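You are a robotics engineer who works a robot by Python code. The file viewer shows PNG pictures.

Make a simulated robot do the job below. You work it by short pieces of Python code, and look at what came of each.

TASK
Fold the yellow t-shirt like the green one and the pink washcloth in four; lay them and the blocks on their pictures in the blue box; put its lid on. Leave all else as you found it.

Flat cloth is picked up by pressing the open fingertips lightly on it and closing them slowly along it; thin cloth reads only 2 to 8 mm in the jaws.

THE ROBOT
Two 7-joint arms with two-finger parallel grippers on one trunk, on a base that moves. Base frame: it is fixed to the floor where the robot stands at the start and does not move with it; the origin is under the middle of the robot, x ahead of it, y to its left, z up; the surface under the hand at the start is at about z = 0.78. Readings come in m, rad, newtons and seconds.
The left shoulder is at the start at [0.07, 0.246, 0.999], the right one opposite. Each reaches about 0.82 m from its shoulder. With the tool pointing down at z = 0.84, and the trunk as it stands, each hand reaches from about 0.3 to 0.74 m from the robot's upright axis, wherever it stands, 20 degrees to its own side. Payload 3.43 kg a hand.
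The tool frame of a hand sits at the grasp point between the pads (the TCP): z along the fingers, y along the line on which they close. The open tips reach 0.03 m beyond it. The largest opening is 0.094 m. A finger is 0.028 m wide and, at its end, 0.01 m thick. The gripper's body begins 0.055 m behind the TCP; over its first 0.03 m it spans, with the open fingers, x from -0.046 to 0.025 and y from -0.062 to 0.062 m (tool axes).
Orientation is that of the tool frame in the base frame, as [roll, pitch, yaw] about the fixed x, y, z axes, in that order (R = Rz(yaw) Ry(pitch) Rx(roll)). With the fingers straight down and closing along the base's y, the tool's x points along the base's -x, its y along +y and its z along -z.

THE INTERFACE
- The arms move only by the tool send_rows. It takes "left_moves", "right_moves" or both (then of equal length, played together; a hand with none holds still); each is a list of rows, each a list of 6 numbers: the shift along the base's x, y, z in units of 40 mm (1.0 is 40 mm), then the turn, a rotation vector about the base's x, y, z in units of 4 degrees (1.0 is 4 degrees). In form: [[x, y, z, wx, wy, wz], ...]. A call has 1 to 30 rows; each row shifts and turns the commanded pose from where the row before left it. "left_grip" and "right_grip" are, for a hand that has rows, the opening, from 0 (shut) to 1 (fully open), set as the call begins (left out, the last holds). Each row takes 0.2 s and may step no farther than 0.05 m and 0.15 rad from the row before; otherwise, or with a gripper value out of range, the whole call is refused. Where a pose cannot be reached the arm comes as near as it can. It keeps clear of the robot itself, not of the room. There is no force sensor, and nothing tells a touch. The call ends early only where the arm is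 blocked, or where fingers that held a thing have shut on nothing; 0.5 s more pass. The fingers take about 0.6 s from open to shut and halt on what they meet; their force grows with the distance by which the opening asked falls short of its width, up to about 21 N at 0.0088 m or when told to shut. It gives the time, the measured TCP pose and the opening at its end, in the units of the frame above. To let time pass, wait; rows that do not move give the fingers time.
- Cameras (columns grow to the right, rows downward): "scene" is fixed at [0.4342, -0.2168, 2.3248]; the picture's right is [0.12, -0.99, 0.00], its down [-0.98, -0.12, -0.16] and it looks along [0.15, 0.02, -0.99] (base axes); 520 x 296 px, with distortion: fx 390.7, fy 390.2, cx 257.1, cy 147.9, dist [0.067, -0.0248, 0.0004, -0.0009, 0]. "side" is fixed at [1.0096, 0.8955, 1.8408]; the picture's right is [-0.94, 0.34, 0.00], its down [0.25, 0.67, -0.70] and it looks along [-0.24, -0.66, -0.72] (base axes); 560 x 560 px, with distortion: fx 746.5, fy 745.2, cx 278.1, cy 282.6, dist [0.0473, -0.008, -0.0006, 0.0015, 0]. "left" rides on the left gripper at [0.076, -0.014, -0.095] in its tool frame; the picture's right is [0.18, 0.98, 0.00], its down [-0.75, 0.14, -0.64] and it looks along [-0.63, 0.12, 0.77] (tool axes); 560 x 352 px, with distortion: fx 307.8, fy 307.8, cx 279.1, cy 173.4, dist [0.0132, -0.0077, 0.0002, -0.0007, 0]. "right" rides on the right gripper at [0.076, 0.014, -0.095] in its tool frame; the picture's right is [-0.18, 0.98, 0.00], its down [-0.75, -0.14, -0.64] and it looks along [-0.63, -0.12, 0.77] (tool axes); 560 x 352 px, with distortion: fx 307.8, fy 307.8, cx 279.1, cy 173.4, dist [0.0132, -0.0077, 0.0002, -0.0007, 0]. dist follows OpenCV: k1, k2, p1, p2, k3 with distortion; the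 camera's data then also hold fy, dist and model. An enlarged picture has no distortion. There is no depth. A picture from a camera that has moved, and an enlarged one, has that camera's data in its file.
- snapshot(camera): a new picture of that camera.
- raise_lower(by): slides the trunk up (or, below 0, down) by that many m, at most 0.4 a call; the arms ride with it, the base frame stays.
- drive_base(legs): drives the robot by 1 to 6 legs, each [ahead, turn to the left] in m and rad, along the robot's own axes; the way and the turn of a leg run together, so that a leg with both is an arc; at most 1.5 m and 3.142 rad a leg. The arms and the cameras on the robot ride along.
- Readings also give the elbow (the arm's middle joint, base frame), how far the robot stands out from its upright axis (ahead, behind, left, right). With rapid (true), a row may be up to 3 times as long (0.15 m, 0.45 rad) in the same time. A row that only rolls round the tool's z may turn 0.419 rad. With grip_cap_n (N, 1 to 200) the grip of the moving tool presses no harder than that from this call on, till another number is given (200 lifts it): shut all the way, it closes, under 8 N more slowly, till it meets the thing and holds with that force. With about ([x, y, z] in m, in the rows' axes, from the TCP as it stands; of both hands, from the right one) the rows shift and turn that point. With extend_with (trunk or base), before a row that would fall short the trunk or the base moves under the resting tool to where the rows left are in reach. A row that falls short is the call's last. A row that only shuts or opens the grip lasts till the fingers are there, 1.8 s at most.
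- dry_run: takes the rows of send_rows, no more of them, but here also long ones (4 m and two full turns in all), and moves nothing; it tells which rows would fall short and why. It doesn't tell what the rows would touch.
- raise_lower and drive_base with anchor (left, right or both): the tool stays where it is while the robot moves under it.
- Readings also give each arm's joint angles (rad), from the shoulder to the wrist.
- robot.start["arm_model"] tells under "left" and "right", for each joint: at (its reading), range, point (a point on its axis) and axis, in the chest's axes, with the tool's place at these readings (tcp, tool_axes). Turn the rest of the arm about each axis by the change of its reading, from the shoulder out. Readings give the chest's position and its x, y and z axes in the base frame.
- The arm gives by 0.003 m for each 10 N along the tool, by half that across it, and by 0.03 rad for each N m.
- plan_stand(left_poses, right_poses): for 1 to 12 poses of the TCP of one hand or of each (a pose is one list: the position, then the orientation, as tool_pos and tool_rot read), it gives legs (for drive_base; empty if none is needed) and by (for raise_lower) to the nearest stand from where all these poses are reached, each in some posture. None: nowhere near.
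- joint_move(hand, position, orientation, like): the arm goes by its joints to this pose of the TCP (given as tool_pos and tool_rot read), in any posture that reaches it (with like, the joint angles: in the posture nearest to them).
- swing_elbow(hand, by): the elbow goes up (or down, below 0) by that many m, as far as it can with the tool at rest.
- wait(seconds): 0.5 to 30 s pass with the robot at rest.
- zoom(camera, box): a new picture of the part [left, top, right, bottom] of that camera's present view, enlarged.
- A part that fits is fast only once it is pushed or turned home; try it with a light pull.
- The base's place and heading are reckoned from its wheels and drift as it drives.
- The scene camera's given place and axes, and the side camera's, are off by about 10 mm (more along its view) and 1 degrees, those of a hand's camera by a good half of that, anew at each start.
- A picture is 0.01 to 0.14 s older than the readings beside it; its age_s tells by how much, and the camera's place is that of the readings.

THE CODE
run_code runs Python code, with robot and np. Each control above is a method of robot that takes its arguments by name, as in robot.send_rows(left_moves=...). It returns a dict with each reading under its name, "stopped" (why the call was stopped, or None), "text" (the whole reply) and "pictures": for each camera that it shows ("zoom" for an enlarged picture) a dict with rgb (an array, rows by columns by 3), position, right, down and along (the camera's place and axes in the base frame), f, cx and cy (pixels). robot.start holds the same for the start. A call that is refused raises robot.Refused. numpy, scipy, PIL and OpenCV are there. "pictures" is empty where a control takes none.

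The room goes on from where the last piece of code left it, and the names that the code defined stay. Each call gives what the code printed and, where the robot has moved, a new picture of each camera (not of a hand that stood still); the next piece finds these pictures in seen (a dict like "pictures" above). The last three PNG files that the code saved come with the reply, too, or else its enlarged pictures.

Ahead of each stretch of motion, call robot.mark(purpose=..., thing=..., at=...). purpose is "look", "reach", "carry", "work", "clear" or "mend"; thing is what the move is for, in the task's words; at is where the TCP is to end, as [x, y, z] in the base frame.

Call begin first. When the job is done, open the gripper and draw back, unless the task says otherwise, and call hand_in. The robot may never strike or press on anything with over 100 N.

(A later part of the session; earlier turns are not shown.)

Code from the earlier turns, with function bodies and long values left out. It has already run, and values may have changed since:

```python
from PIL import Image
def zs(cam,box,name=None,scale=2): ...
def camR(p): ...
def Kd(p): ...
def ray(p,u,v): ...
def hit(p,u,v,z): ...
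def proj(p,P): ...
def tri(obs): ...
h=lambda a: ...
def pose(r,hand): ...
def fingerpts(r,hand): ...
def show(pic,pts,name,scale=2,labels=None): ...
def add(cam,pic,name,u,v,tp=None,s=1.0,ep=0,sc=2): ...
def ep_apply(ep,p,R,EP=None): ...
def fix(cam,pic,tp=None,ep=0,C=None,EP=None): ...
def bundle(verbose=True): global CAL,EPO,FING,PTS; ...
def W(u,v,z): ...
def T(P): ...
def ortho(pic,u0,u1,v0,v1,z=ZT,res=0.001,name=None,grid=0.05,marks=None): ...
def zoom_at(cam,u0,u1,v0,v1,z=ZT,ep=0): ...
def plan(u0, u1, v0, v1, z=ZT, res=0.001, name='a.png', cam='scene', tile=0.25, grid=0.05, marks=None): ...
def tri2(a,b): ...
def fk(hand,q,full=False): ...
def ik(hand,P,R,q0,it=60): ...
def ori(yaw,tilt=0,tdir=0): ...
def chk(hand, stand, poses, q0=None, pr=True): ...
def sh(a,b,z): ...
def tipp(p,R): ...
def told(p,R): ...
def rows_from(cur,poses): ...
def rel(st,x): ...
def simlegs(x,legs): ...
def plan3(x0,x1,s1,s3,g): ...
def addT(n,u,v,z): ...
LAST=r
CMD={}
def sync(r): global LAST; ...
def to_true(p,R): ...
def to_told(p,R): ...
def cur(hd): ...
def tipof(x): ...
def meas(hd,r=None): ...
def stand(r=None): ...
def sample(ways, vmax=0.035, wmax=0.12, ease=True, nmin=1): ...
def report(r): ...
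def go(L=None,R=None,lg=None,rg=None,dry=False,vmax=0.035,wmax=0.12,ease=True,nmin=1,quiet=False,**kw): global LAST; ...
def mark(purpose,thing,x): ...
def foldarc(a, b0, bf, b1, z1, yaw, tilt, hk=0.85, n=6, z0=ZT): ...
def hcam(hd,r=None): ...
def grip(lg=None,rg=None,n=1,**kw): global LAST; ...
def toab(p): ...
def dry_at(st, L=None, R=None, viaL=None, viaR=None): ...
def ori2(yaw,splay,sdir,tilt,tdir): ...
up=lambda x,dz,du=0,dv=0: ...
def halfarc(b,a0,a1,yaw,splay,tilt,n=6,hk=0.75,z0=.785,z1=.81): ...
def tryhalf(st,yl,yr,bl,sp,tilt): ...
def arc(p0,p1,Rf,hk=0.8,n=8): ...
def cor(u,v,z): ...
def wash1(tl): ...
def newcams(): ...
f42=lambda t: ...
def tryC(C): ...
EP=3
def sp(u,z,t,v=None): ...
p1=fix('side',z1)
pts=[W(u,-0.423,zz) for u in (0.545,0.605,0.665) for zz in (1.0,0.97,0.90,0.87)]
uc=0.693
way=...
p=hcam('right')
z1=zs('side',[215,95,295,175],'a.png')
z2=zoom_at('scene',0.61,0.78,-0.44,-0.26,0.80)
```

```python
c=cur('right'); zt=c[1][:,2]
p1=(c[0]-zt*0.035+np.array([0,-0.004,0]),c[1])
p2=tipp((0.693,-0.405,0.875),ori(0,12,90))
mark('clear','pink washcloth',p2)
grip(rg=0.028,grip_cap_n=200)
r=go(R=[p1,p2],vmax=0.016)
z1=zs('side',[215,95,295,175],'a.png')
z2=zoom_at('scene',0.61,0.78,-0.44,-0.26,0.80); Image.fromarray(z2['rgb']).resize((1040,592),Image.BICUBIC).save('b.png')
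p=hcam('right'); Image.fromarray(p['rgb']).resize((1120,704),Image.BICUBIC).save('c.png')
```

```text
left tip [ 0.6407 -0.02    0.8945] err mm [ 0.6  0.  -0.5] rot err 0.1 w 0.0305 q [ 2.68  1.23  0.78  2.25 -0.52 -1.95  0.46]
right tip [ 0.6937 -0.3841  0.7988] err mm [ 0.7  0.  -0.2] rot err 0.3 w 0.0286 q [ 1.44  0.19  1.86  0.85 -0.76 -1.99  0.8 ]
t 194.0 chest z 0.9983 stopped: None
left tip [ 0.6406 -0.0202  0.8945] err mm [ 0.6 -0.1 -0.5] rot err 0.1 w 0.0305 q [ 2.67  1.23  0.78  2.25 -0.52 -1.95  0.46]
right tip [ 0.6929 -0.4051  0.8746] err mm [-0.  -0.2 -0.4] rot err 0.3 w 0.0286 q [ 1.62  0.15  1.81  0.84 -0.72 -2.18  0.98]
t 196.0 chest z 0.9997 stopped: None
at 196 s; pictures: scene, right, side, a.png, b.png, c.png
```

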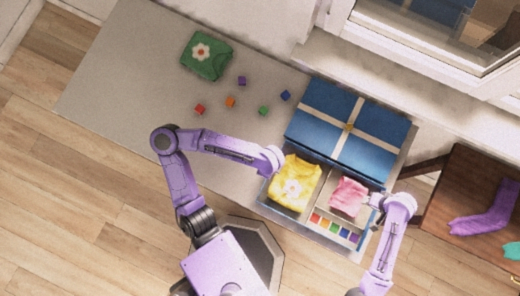

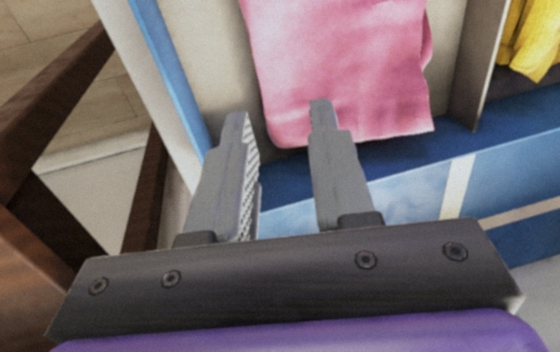

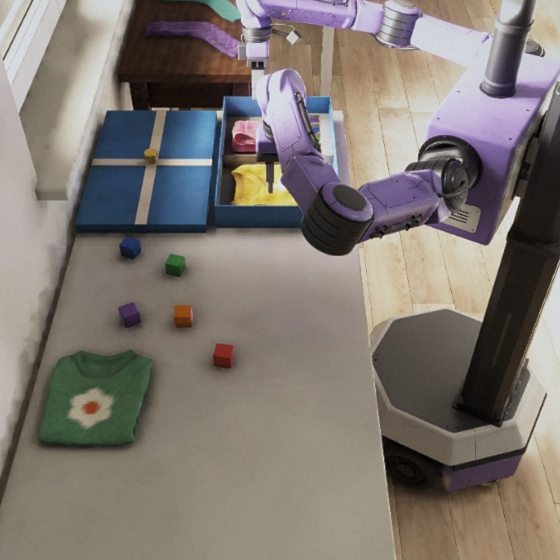

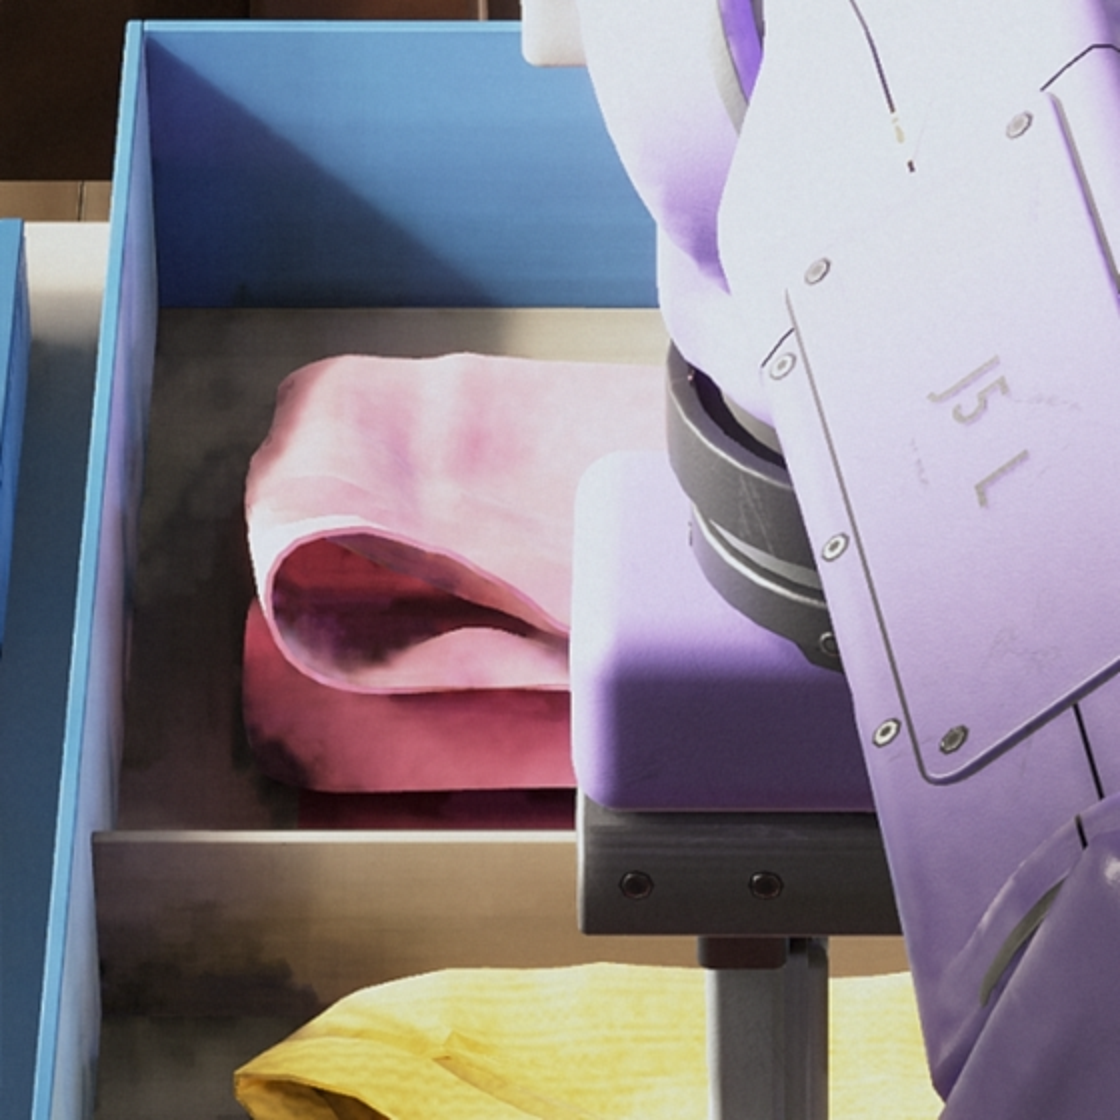

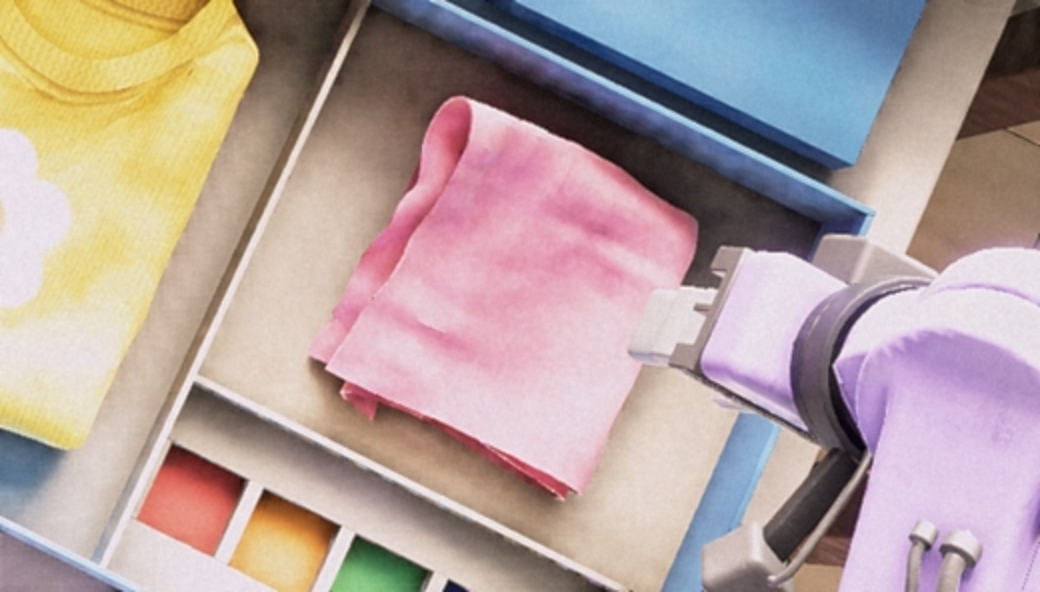

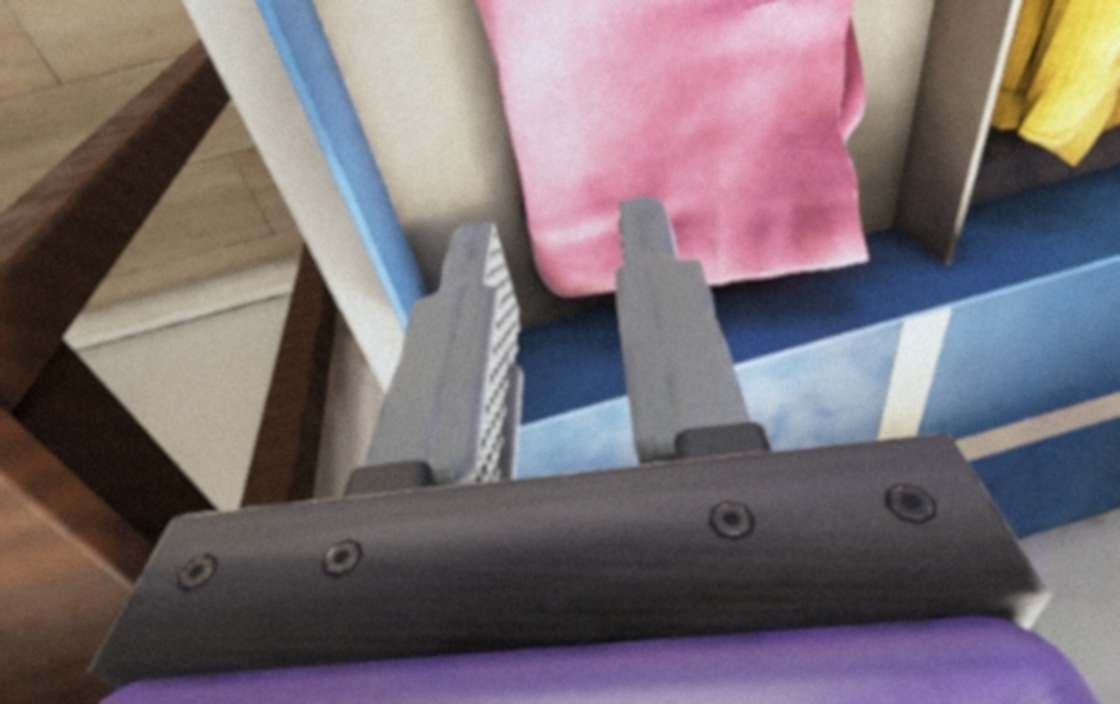

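```python
ps=fix('side',z1); 
# heights along the top edge: intersect side rays with the plane given by the scene rays
def closest(pa,ua,pb,curve):
    o,r=ray(pa,*ua); best=None
    for q in curve:
        o2,r2=ray(pb,*q); n=np.cross(r,r2); d=abs((o2-o)@n)/np.linalg.norm(n)
        t=np.linalg.lstsq(np.stack([r,-r2],1),o2-o,rcond=None)[0]
        if best is None or d<best[0]: best=(d,o+r*t[0])
    return T(best[1]).round(4),round(best[0],4)
edge=np.array([(470,110),(468,140),(450,170),(432,212),(405,250),(385,285),(365,310),(345,345),(328,368)],float)
cur_=np.vstack([np.linspace(a,b,20) for a,b in zip(edge[:-1],edge[1:])]); cur_=(cur_+0.5)/2-0.5
for q in [(300,542),(340,530),(400,538),(460,560),(520,600),(565,632)]:
    print(q,closest(ps,((q[0]+.5)/2-.5,(q[1]+.5)/2-.5),z2,cur_))
plan(0.58,0.80,-0.47,-0.23,z=0.80,res=0.0003,name='a.png')
```

```text
(300, 542) (array([ 0.7456, -0.2948,  0.8409]), np.float64(0.0001))
(340, 530) (array([ 0.739 , -0.2971,  0.8417]), np.float64(0.0002))
(400, 538) (array([ 0.729 , -0.2981,  0.8394]), np.float64(0.0001))
(460, 560) (array([ 0.7191, -0.2981,  0.8351]), np.float64(0.0002))
(520, 600) (array([ 0.7093, -0.2999,  0.8258]), np.float64(0.0003))
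(565, 632) (array([ 0.7018, -0.3004,  0.8191]), np.float64(0.0003))
at 196 s; pictures: a.png
```

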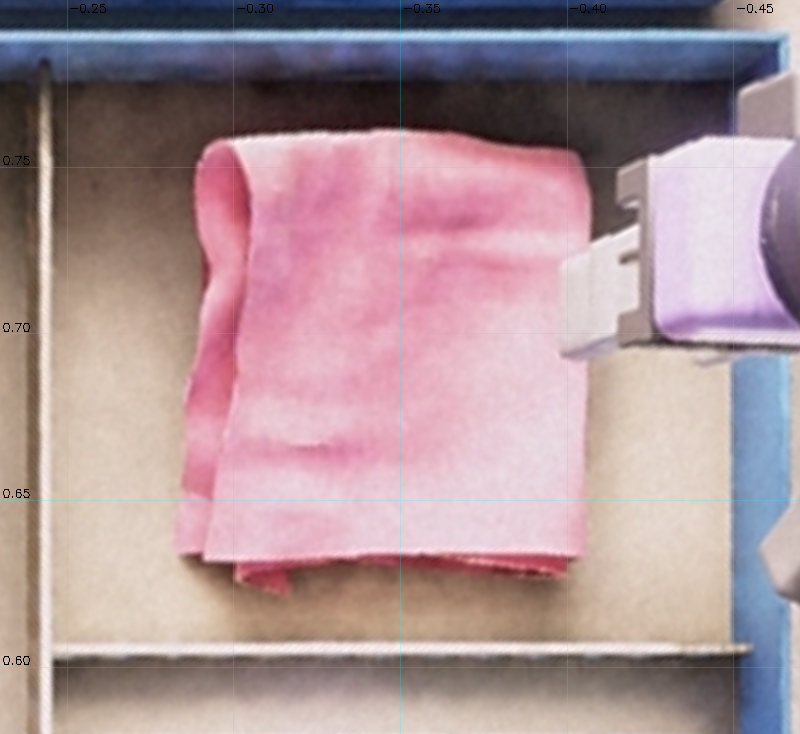

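```python
a=tipp((0.745,-0.335,0.868),ori(0)); b=tipp((0.749,-0.329,0.835),ori(0)); c=tipp((0.751,-0.329,0.789),ori(0))
go(R=[a,b,c],dry=True,vmax=0.016)
mark('work','pink washcloth',c)
r=go(R=[a,b,c],rg=0.04,vmax=0.016)
z1=zs('side',[215,95,295,175],'a.png')
z2=zoom_at('scene',0.61,0.78,-0.44,-0.26,0.80); Image.fromarray(z2['rgb']).resize((1040,592),Image.BICUBIC).save('b.png')
p=hcam('right'); Image.fromarray(p['rgb']).resize((1120,704),Image.BICUBIC).save('c.png')
```

```text
13 rows: right hand would fall short: row 7 (row 7: the arm is stretched; short by 0.008 m and 0.035 rad; no clear posture reaches the last pose from here; it does with the base 0.1 m ahead and 0.0 to the left; it does with the tool turned by [-0.07, -0.244, 0.0] rad about the base axes; with extend_with the robot looks for a place from which the rows are in reach)
left tip [ 0.6407 -0.0201  0.8945] err mm [ 0.7 -0.1 -0.5] rot err 0.1 w 0.0305 q [ 2.67  1.23  0.78  2.25 -0.52 -1.95  0.46]
right tip [ 0.7406 -0.3382  0.8691] err mm [-10.3 -10.   80.1] rot err 1.5 w 0.0405 q [ 1.71 -0.33  1.68  0.26 -0.84 -2.13  0.82]
t 197.9 chest z 0.9997 stopped: None
at 198 s; pictures: scene, right, side, a.png, b.png, c.png
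```

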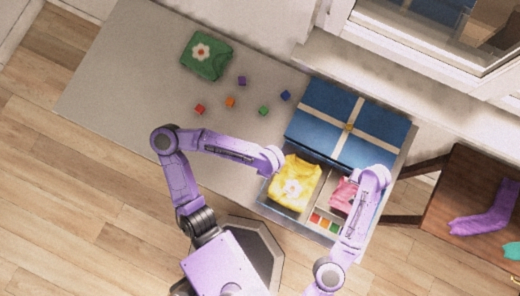

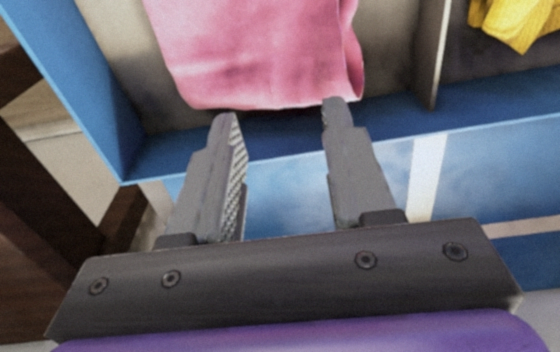

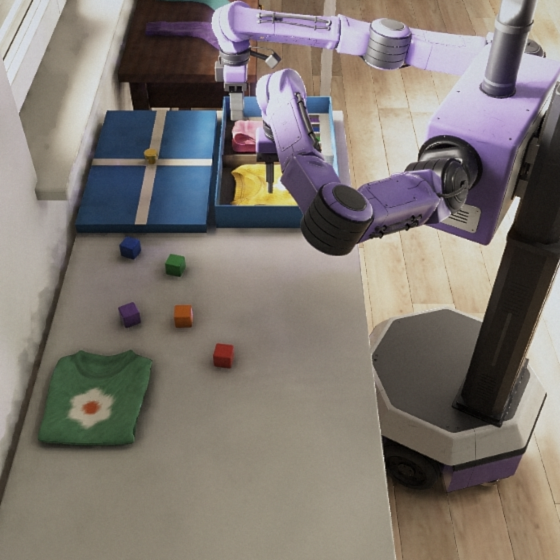

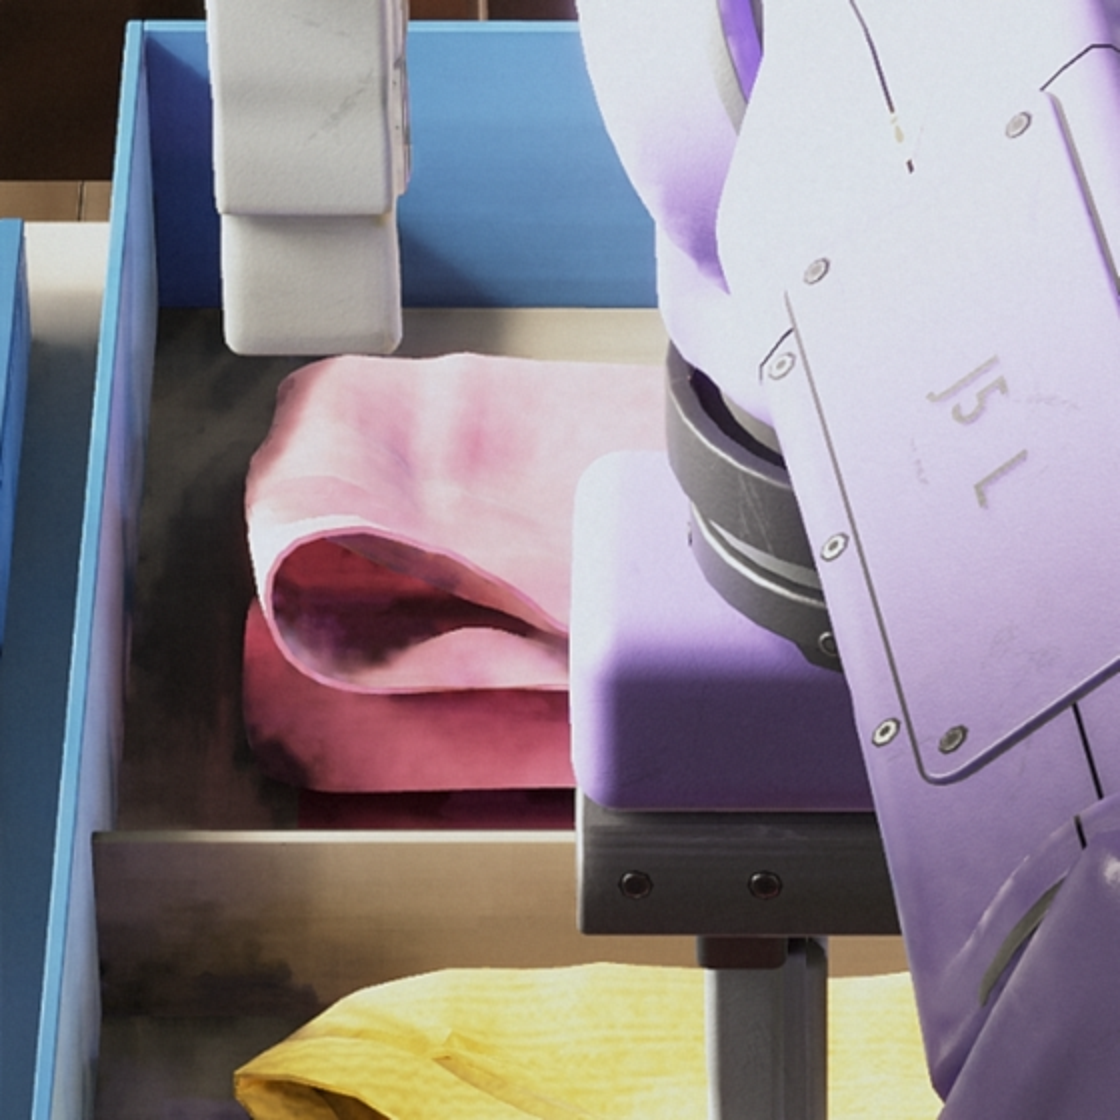

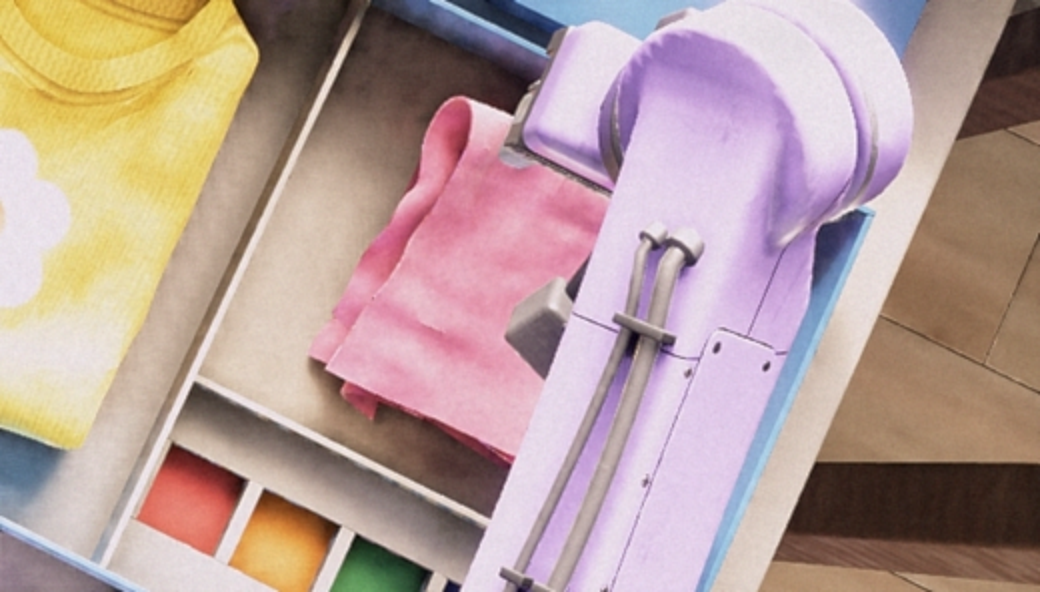

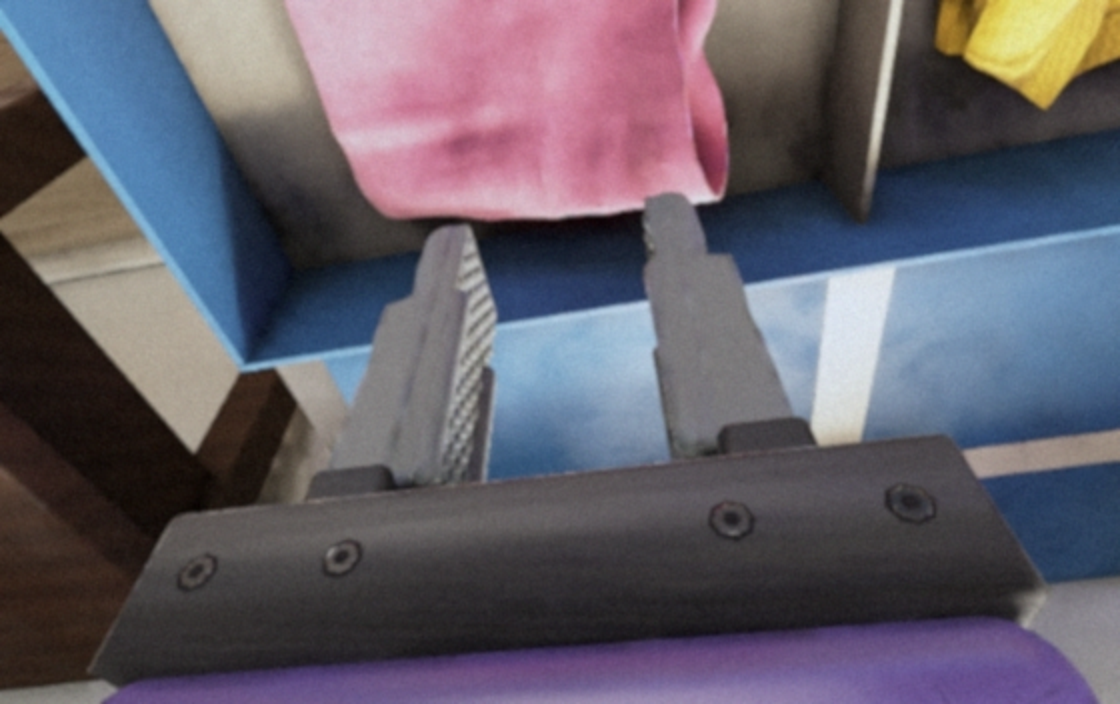

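```python
print(LAST['text'][:900]); sync(LAST)
def ok(L=None,R=None,vmax=0.035,wmax=0.12,ease=True,nmin=1):
    ways={k:v for k,v in(('left',L),('right',R)) if v is not None}
    sm=sample(ways,vmax,wmax,ease,nmin); tl={hd:[to_told(*x) for x in v] for hd,v in sm.items()}; n=len(next(iter(tl.values())))
    st=int(np.ceil(n/30)); a={hd+'_moves':rows_from(CMD[hd],v[::-1][::st][::-1]) for hd,v in tl.items()}
    t=robot.dry_run(**a)['text']
    good='every row is in reach' in t
    if not good: print(t)
    return good
def sgo(L=None,R=None,**kw):
    assert ok(L,R,**{k:v for k,v in kw.items() if k in('vmax','wmax','ease','nmin')}),'out of reach'
    r=go(L=L,R=R,**kw)
    return r
for tl in (6,9,12,15):
    Rr=ori(0,tl,0)
    print(tl,ok(R=[tipp((0.746,-0.329,0.855),Rr),tipp((0.752,-0.329,0.791),Rr)],vmax=0.016))
```

```text
t: 197.9
left_tool_pos: [0.6184, -0.2172, 0.9245]
left_tool_rot: [-3.142, 0.002, 1.274]
left_grip_width: 0.0305
left_joint angles: [2.674, 1.234, 0.782, 2.248, -0.522, -1.95, 0.464]
left_elbow: [0.633, 0.118, 1.0929]
right_tool_pos: [0.6206, -0.5514, 0.8991]
right_tool_rot: [3.115, -0.002, 2.845]
right_grip_width: 0.0405
right_joint angles: [1.714, -0.332, 1.682, 0.265, -0.838, -2.128, 0.822]
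right_elbow: [0.302, -0.458, 1.041]
right hand out of reach, approached as far as the arm can: row 7 (row 7: the arm is stretched; short by 0.008 m and 0.035 rad)
right joints allow a turn about the tool's z of: [1.92, -3.84]
trunk travel left (down, up): [-0.579, 0.261]
robot x, y, heading: [0.1667, -0.1311, -0.815]
stands out: [0.67, 0.27, 0.59, 0.32]
chest position: [0.1643, -0.1325, 0.9997]
chest axes: [[0.6878, -0.7259, -0.0002], [0.7259, 0.6878, -0.0001], [0.0002, 0.0, 1.0]]
6 True
9 True
12 True
15 True
at 198 s; pictures: scene, side
```

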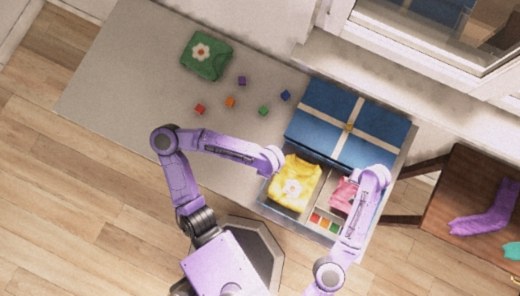

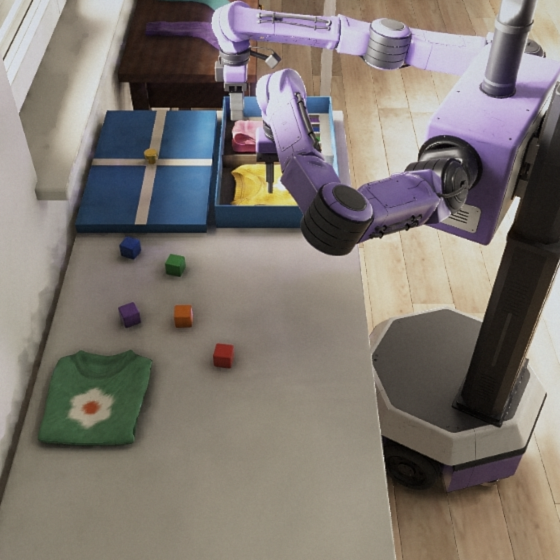

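```python
Rr=ori(0,7,0)
c=tipp((0.751,-0.329,0.7915),Rr)
mark('work','pink washcloth',c)
r=sgo(R=[tipp((0.744,-0.329,0.852),Rr),tipp((0.748,-0.329,0.82),Rr),c],vmax=0.014)
z1=zs('side',[215,95,295,175],'a.png')
z2=zoom_at('scene',0.61,0.78,-0.44,-0.26,0.80); Image.fromarray(z2['rgb']).resize((1040,592),Image.BICUBIC).save('b.png')
p=hcam('right'); Image.fromarray(p['rgb']).resize((1120,704),Image.BICUBIC).save('c.png')
```

```text
left tip [ 0.6404 -0.02    0.8946] err mm [-0.2  0.1  0.1] rot err 0.0 w 0.0305 q [ 2.67  1.23  0.78  2.25 -0.52 -1.95  0.46]
right tip [ 0.7509 -0.3288  0.7926] err mm [-0.   0.1  1.1] rot err 0.3 w 0.0405 q [ 1.54 -0.11  1.7   0.74 -1.15 -1.84  0.91]
t 199.8 chest z 0.9996 stopped: None
at 200 s; pictures: scene, right, side, a.png, b.png, c.png
```

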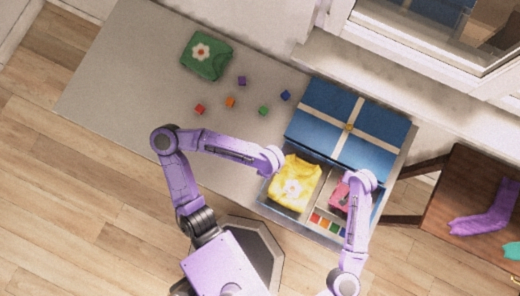

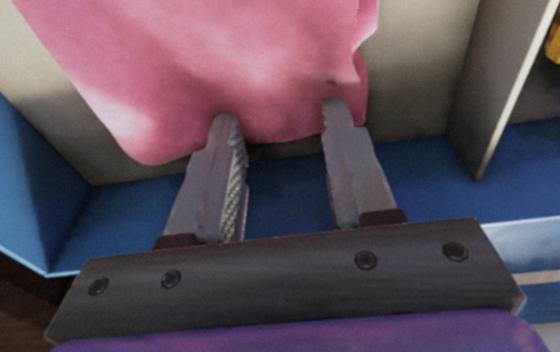

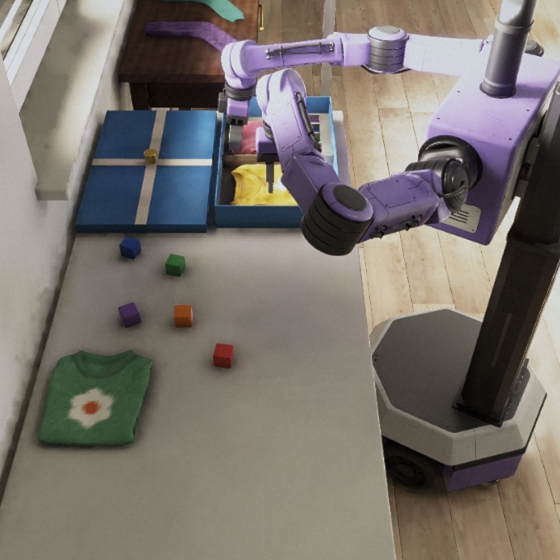

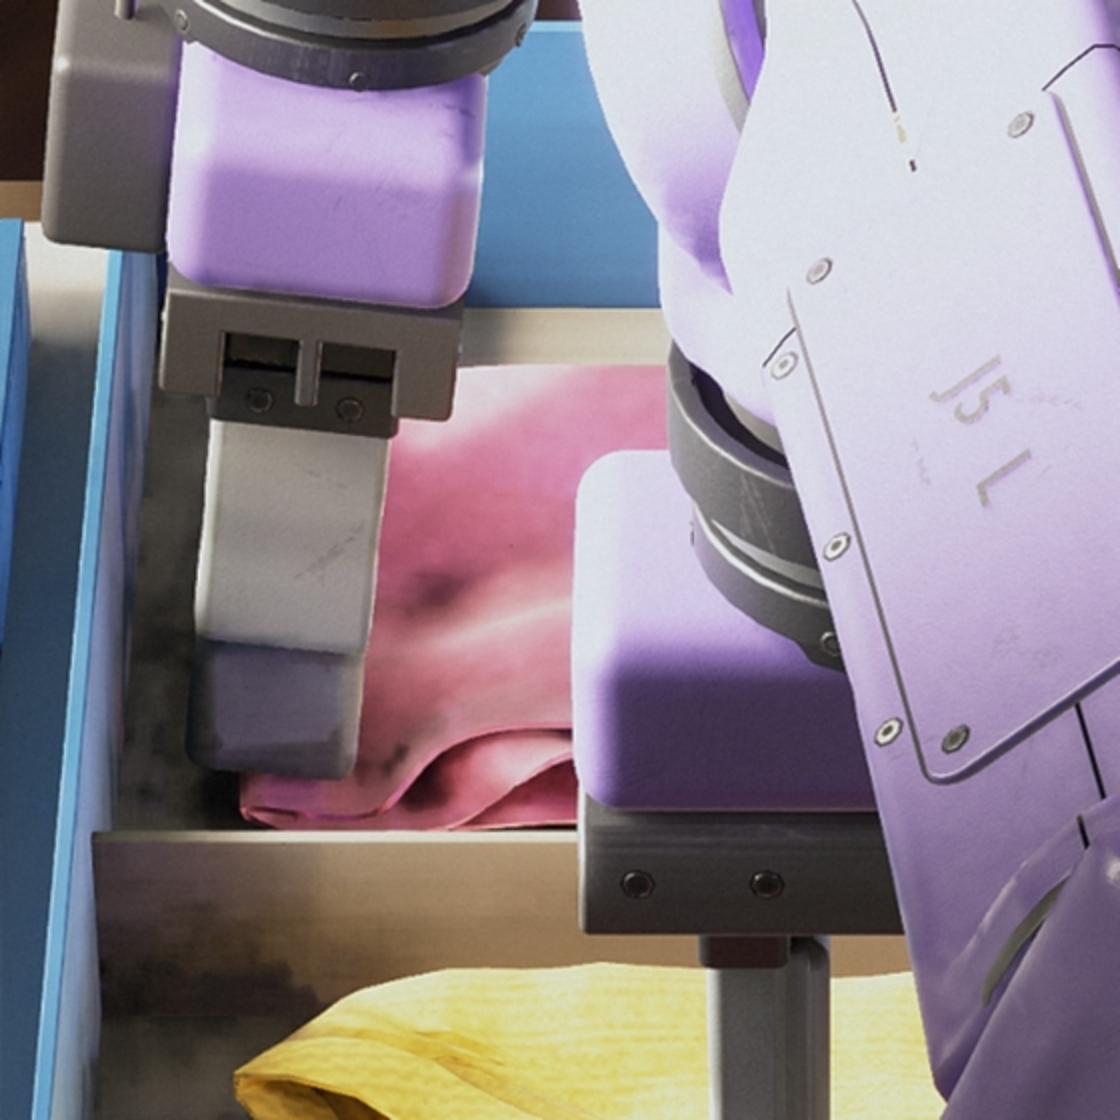

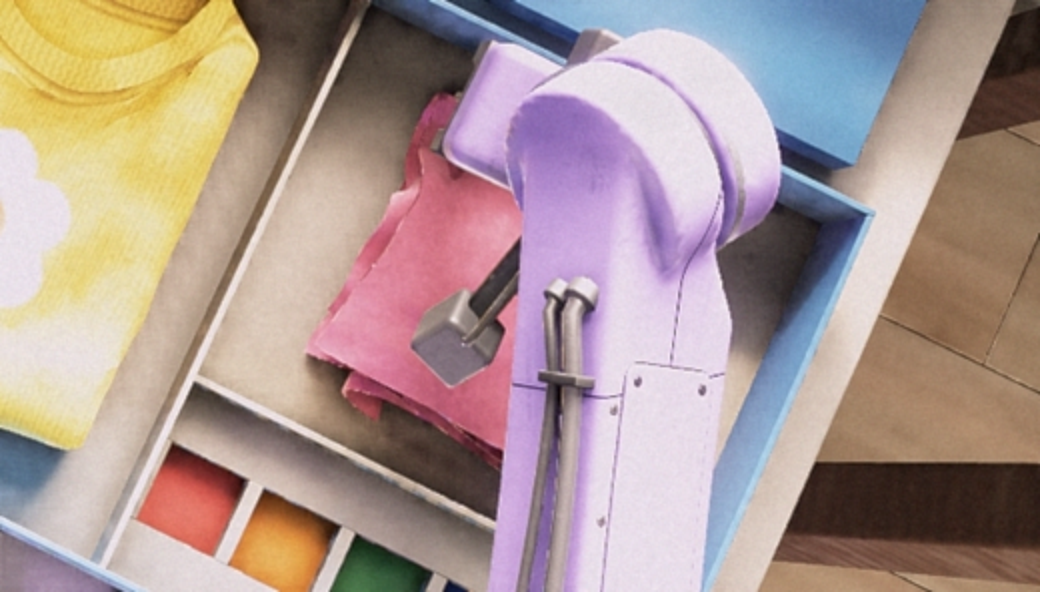

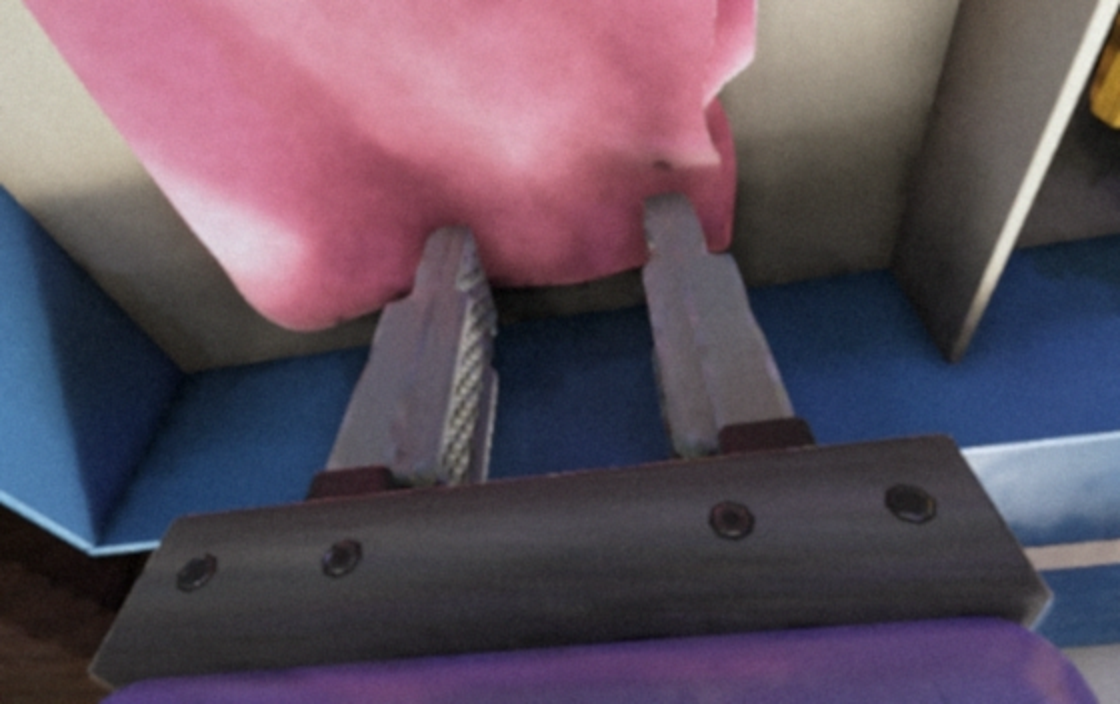

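```python
PK={'red':(0.561,-0.268),'orange':(0.561,-0.309),'green':(0.561,-0.350),'blue':(0.561,-0.392),'purple':(0.561,-0.433)}
def camview(hd,x,pts):
    # predicted pixel positions of table-frame points for a hand pose x
    p,R=x
    s=1 if hd=='right' else -1
    c=p+R@np.array([0.076,0.014*s,-0.095]); rt=R@np.array([-0.18*s,0.98,0]); dn=R@np.array([-0.75,-0.14*s,-0.64]); al=R@np.array([-0.63,-0.12*s,0.77])
    Q=np.array(pts,float)-c
    return c.round(3),np.c_[279+307.8*(Q@rt)/(Q@al),173+307.8*(Q@dn)/(Q@al),Q@al*1000].round(0)
pts=[(u,v,0.797) for u,v in PK.values()]
Rr=ori(0,7,0)
for tip,Ro in [((0.47,-0.56,0.93),ori(30,20,50)),((0.46,-0.56,0.92),ori(45,30,55)),((0.44,-0.55,0.92),ori(20,30,40)),((0.50,-0.58,0.92),ori(0,25,70)),((0.44,-0.54,0.92),ori(45,25,45))]:
    x=tipp(tip,Ro)
    print(tip,camview('right',x,pts)[0],camview('right',x,pts)[1].tolist(),ok(R=[tipp((0.745,-0.33,0.875),Rr),tipp((0.62,-0.42,0.93),ori(10,10,40)),x]))
```

```text
(0.47, -0.56, 0.93) [ 0.372 -0.616  1.025] [[443.0, 123.0, 399.0], [419.0, 119.0, 383.0], [394.0, 115.0, 367.0], [366.0, 111.0, 351.0], [335.0, 105.0, 335.0]] True
(0.46, -0.56, 0.92) [ 0.366 -0.647  0.992] [[382.0, 126.0, 440.0], [364.0, 120.0, 415.0], [344.0, 114.0, 390.0], [321.0, 107.0, 365.0], [295.0, 99.0, 340.0]] True
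(0.44, -0.55, 0.92) [ 0.323 -0.597  0.995] [[445.0, 81.0, 385.0], [419.0, 83.0, 372.0], [391.0, 84.0, 360.0], [360.0, 86.0, 347.0], [327.0, 88.0, 335.0]] True
(0.5, -0.58, 0.92) [ 0.406 -0.615  1.028] [[502.0, -2.0, 326.0], [472.0, 10.0, 319.0], [440.0, 23.0, 312.0], [406.0, 36.0, 305.0], [371.0, 50.0, 297.0]] True
(0.44, -0.54, 0.92) [ 0.344 -0.616  1.001] [[378.0, 150.0, 435.0], [359.0, 143.0, 413.0], [338.0, 135.0, 390.0], [313.0, 126.0, 367.0], [285.0, 116.0, 345.0]] True
at 200 s; pictures: scene, side
```

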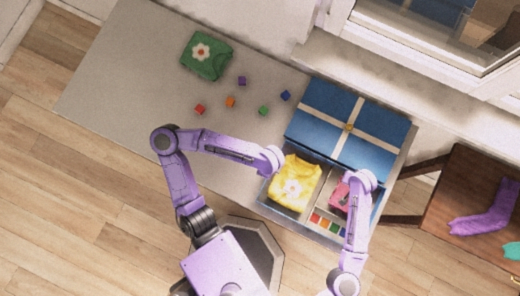

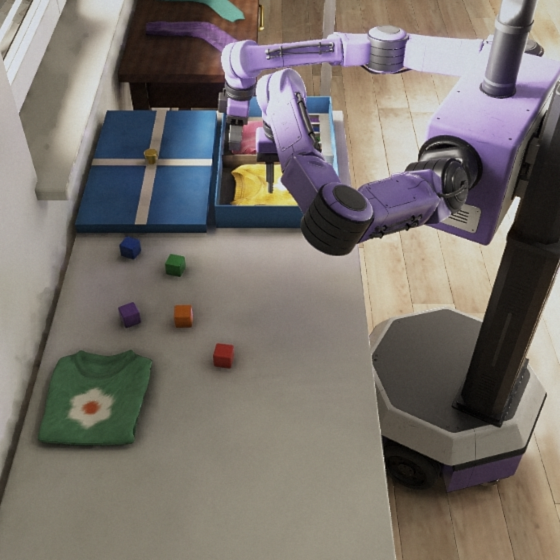

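```python
x=tipp((0.55,-0.58,0.94),ori(35,18,80))
print(camview('right',x,pts))
way=[tipp((0.748,-0.33,0.84),Rr),tipp((0.725,-0.35,0.885),Rr),tipp((0.64,-0.46,0.925),ori(18,10,50)),x]
mark('clear','pink washcloth',x)
r=sgo(R=way,vmax=0.03)
z1=zs('side',[215,95,295,175],'a.png')
plan(0.50,0.82,-0.50,-0.18,z=0.797,res=0.0004,name='b.png')
p=hcam('right'); Image.fromarray(p['rgb']).resize((1120,704),Image.BICUBIC).save('c.png')
```

```text
(array([ 0.473, -0.648,  1.045]), array([[460., 103., 391.],
       [440.,  96., 372.],
       [418.,  88., 352.],
       [392.,  79., 332.],
       [364.,  69., 312.]]))
left tip [ 0.6406 -0.0201  0.8946] err mm [-0.1  0.1  0.1] rot err 0.0 w 0.0305 q [ 2.68  1.23  0.78  2.25 -0.52 -1.95  0.46]
right tip [ 0.5492 -0.5801  0.9406] err mm [-0.8 -0.2  0.6] rot err 0.1 w 0.0405 q [ 1.63  0.76  1.95  1.19 -0.38 -2.49  0.4 ]
t 203.5 chest z 0.9985 stopped: None
at 203 s; pictures: scene, right, side, a.png, b.png, c.png
```

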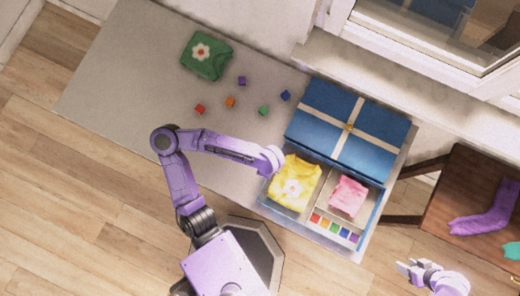

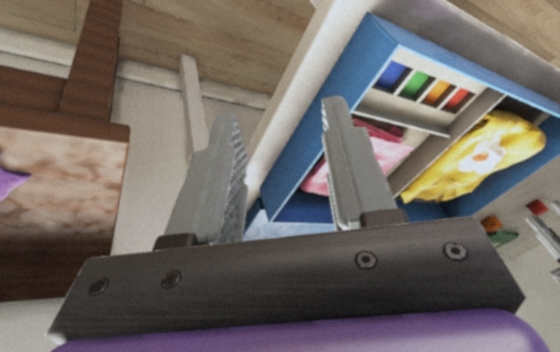

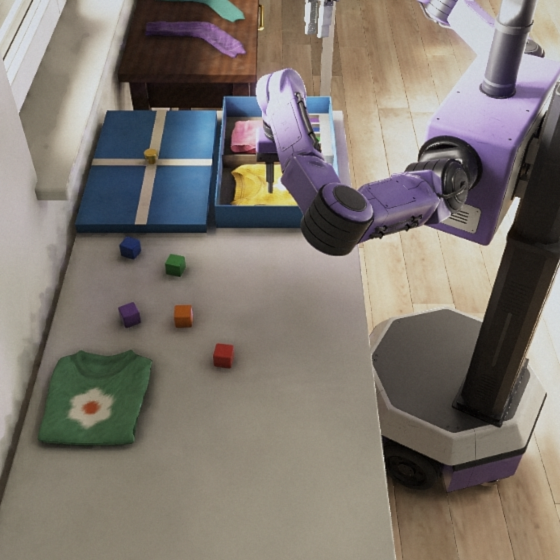

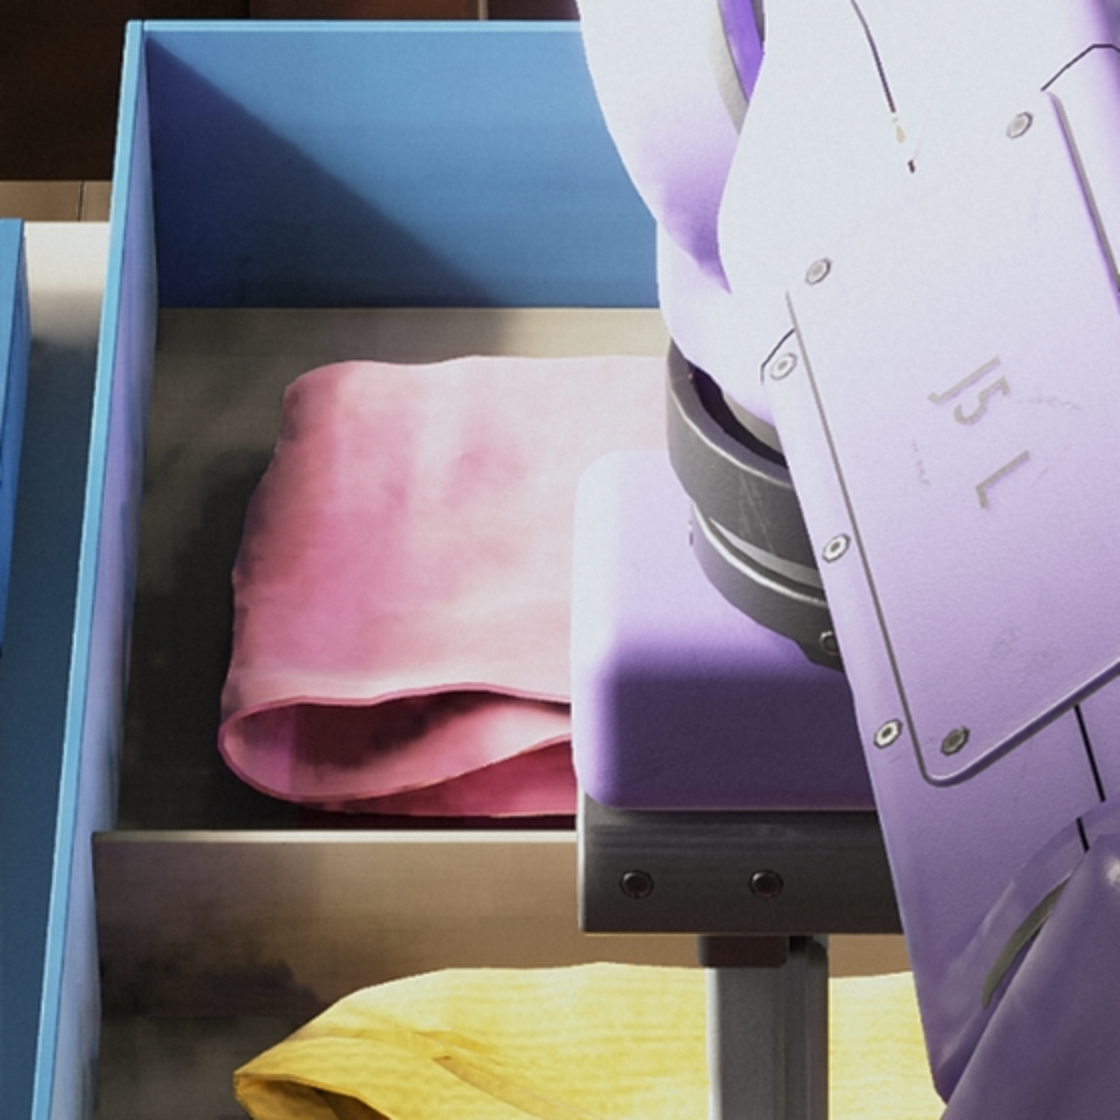

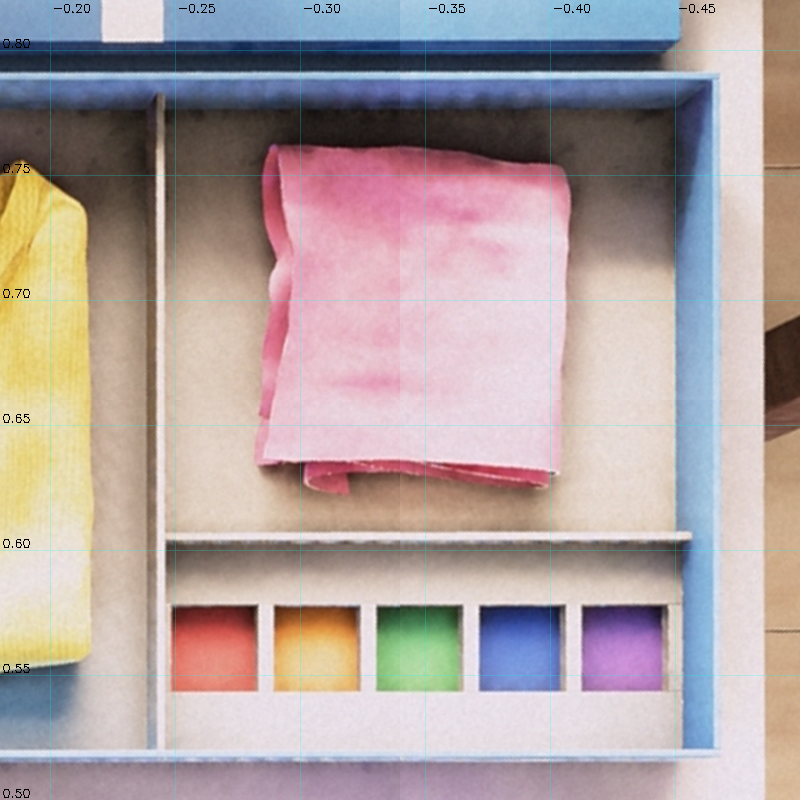

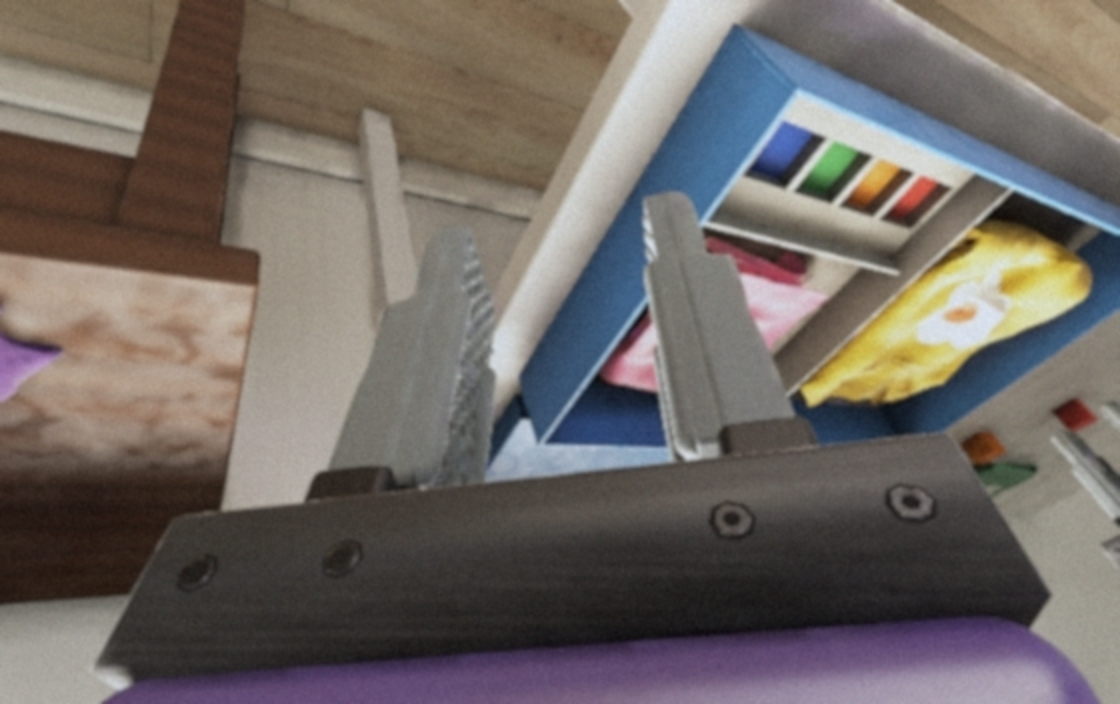

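```python
zr_raw=zs('right',[360,20,560,220],'a.png'); zr=fix('right',zr_raw,ep=EP)
zsc=zoom_at('scene',0.53,0.77,-0.24,-0.03,0.81); Image.fromarray(zsc['rgb']).resize((1040,592),Image.BICUBIC).save('b.png')
zl_raw=zs('left',[130,60,400,240],'c.png'); zl=fix('left',zl_raw,ep=EP)
print(zr['rgb'].shape,zl['rgb'].shape)
```

```text
(350, 560, 3) (350, 560, 3)
at 203 s; pictures: a.png, b.png, c.png
```

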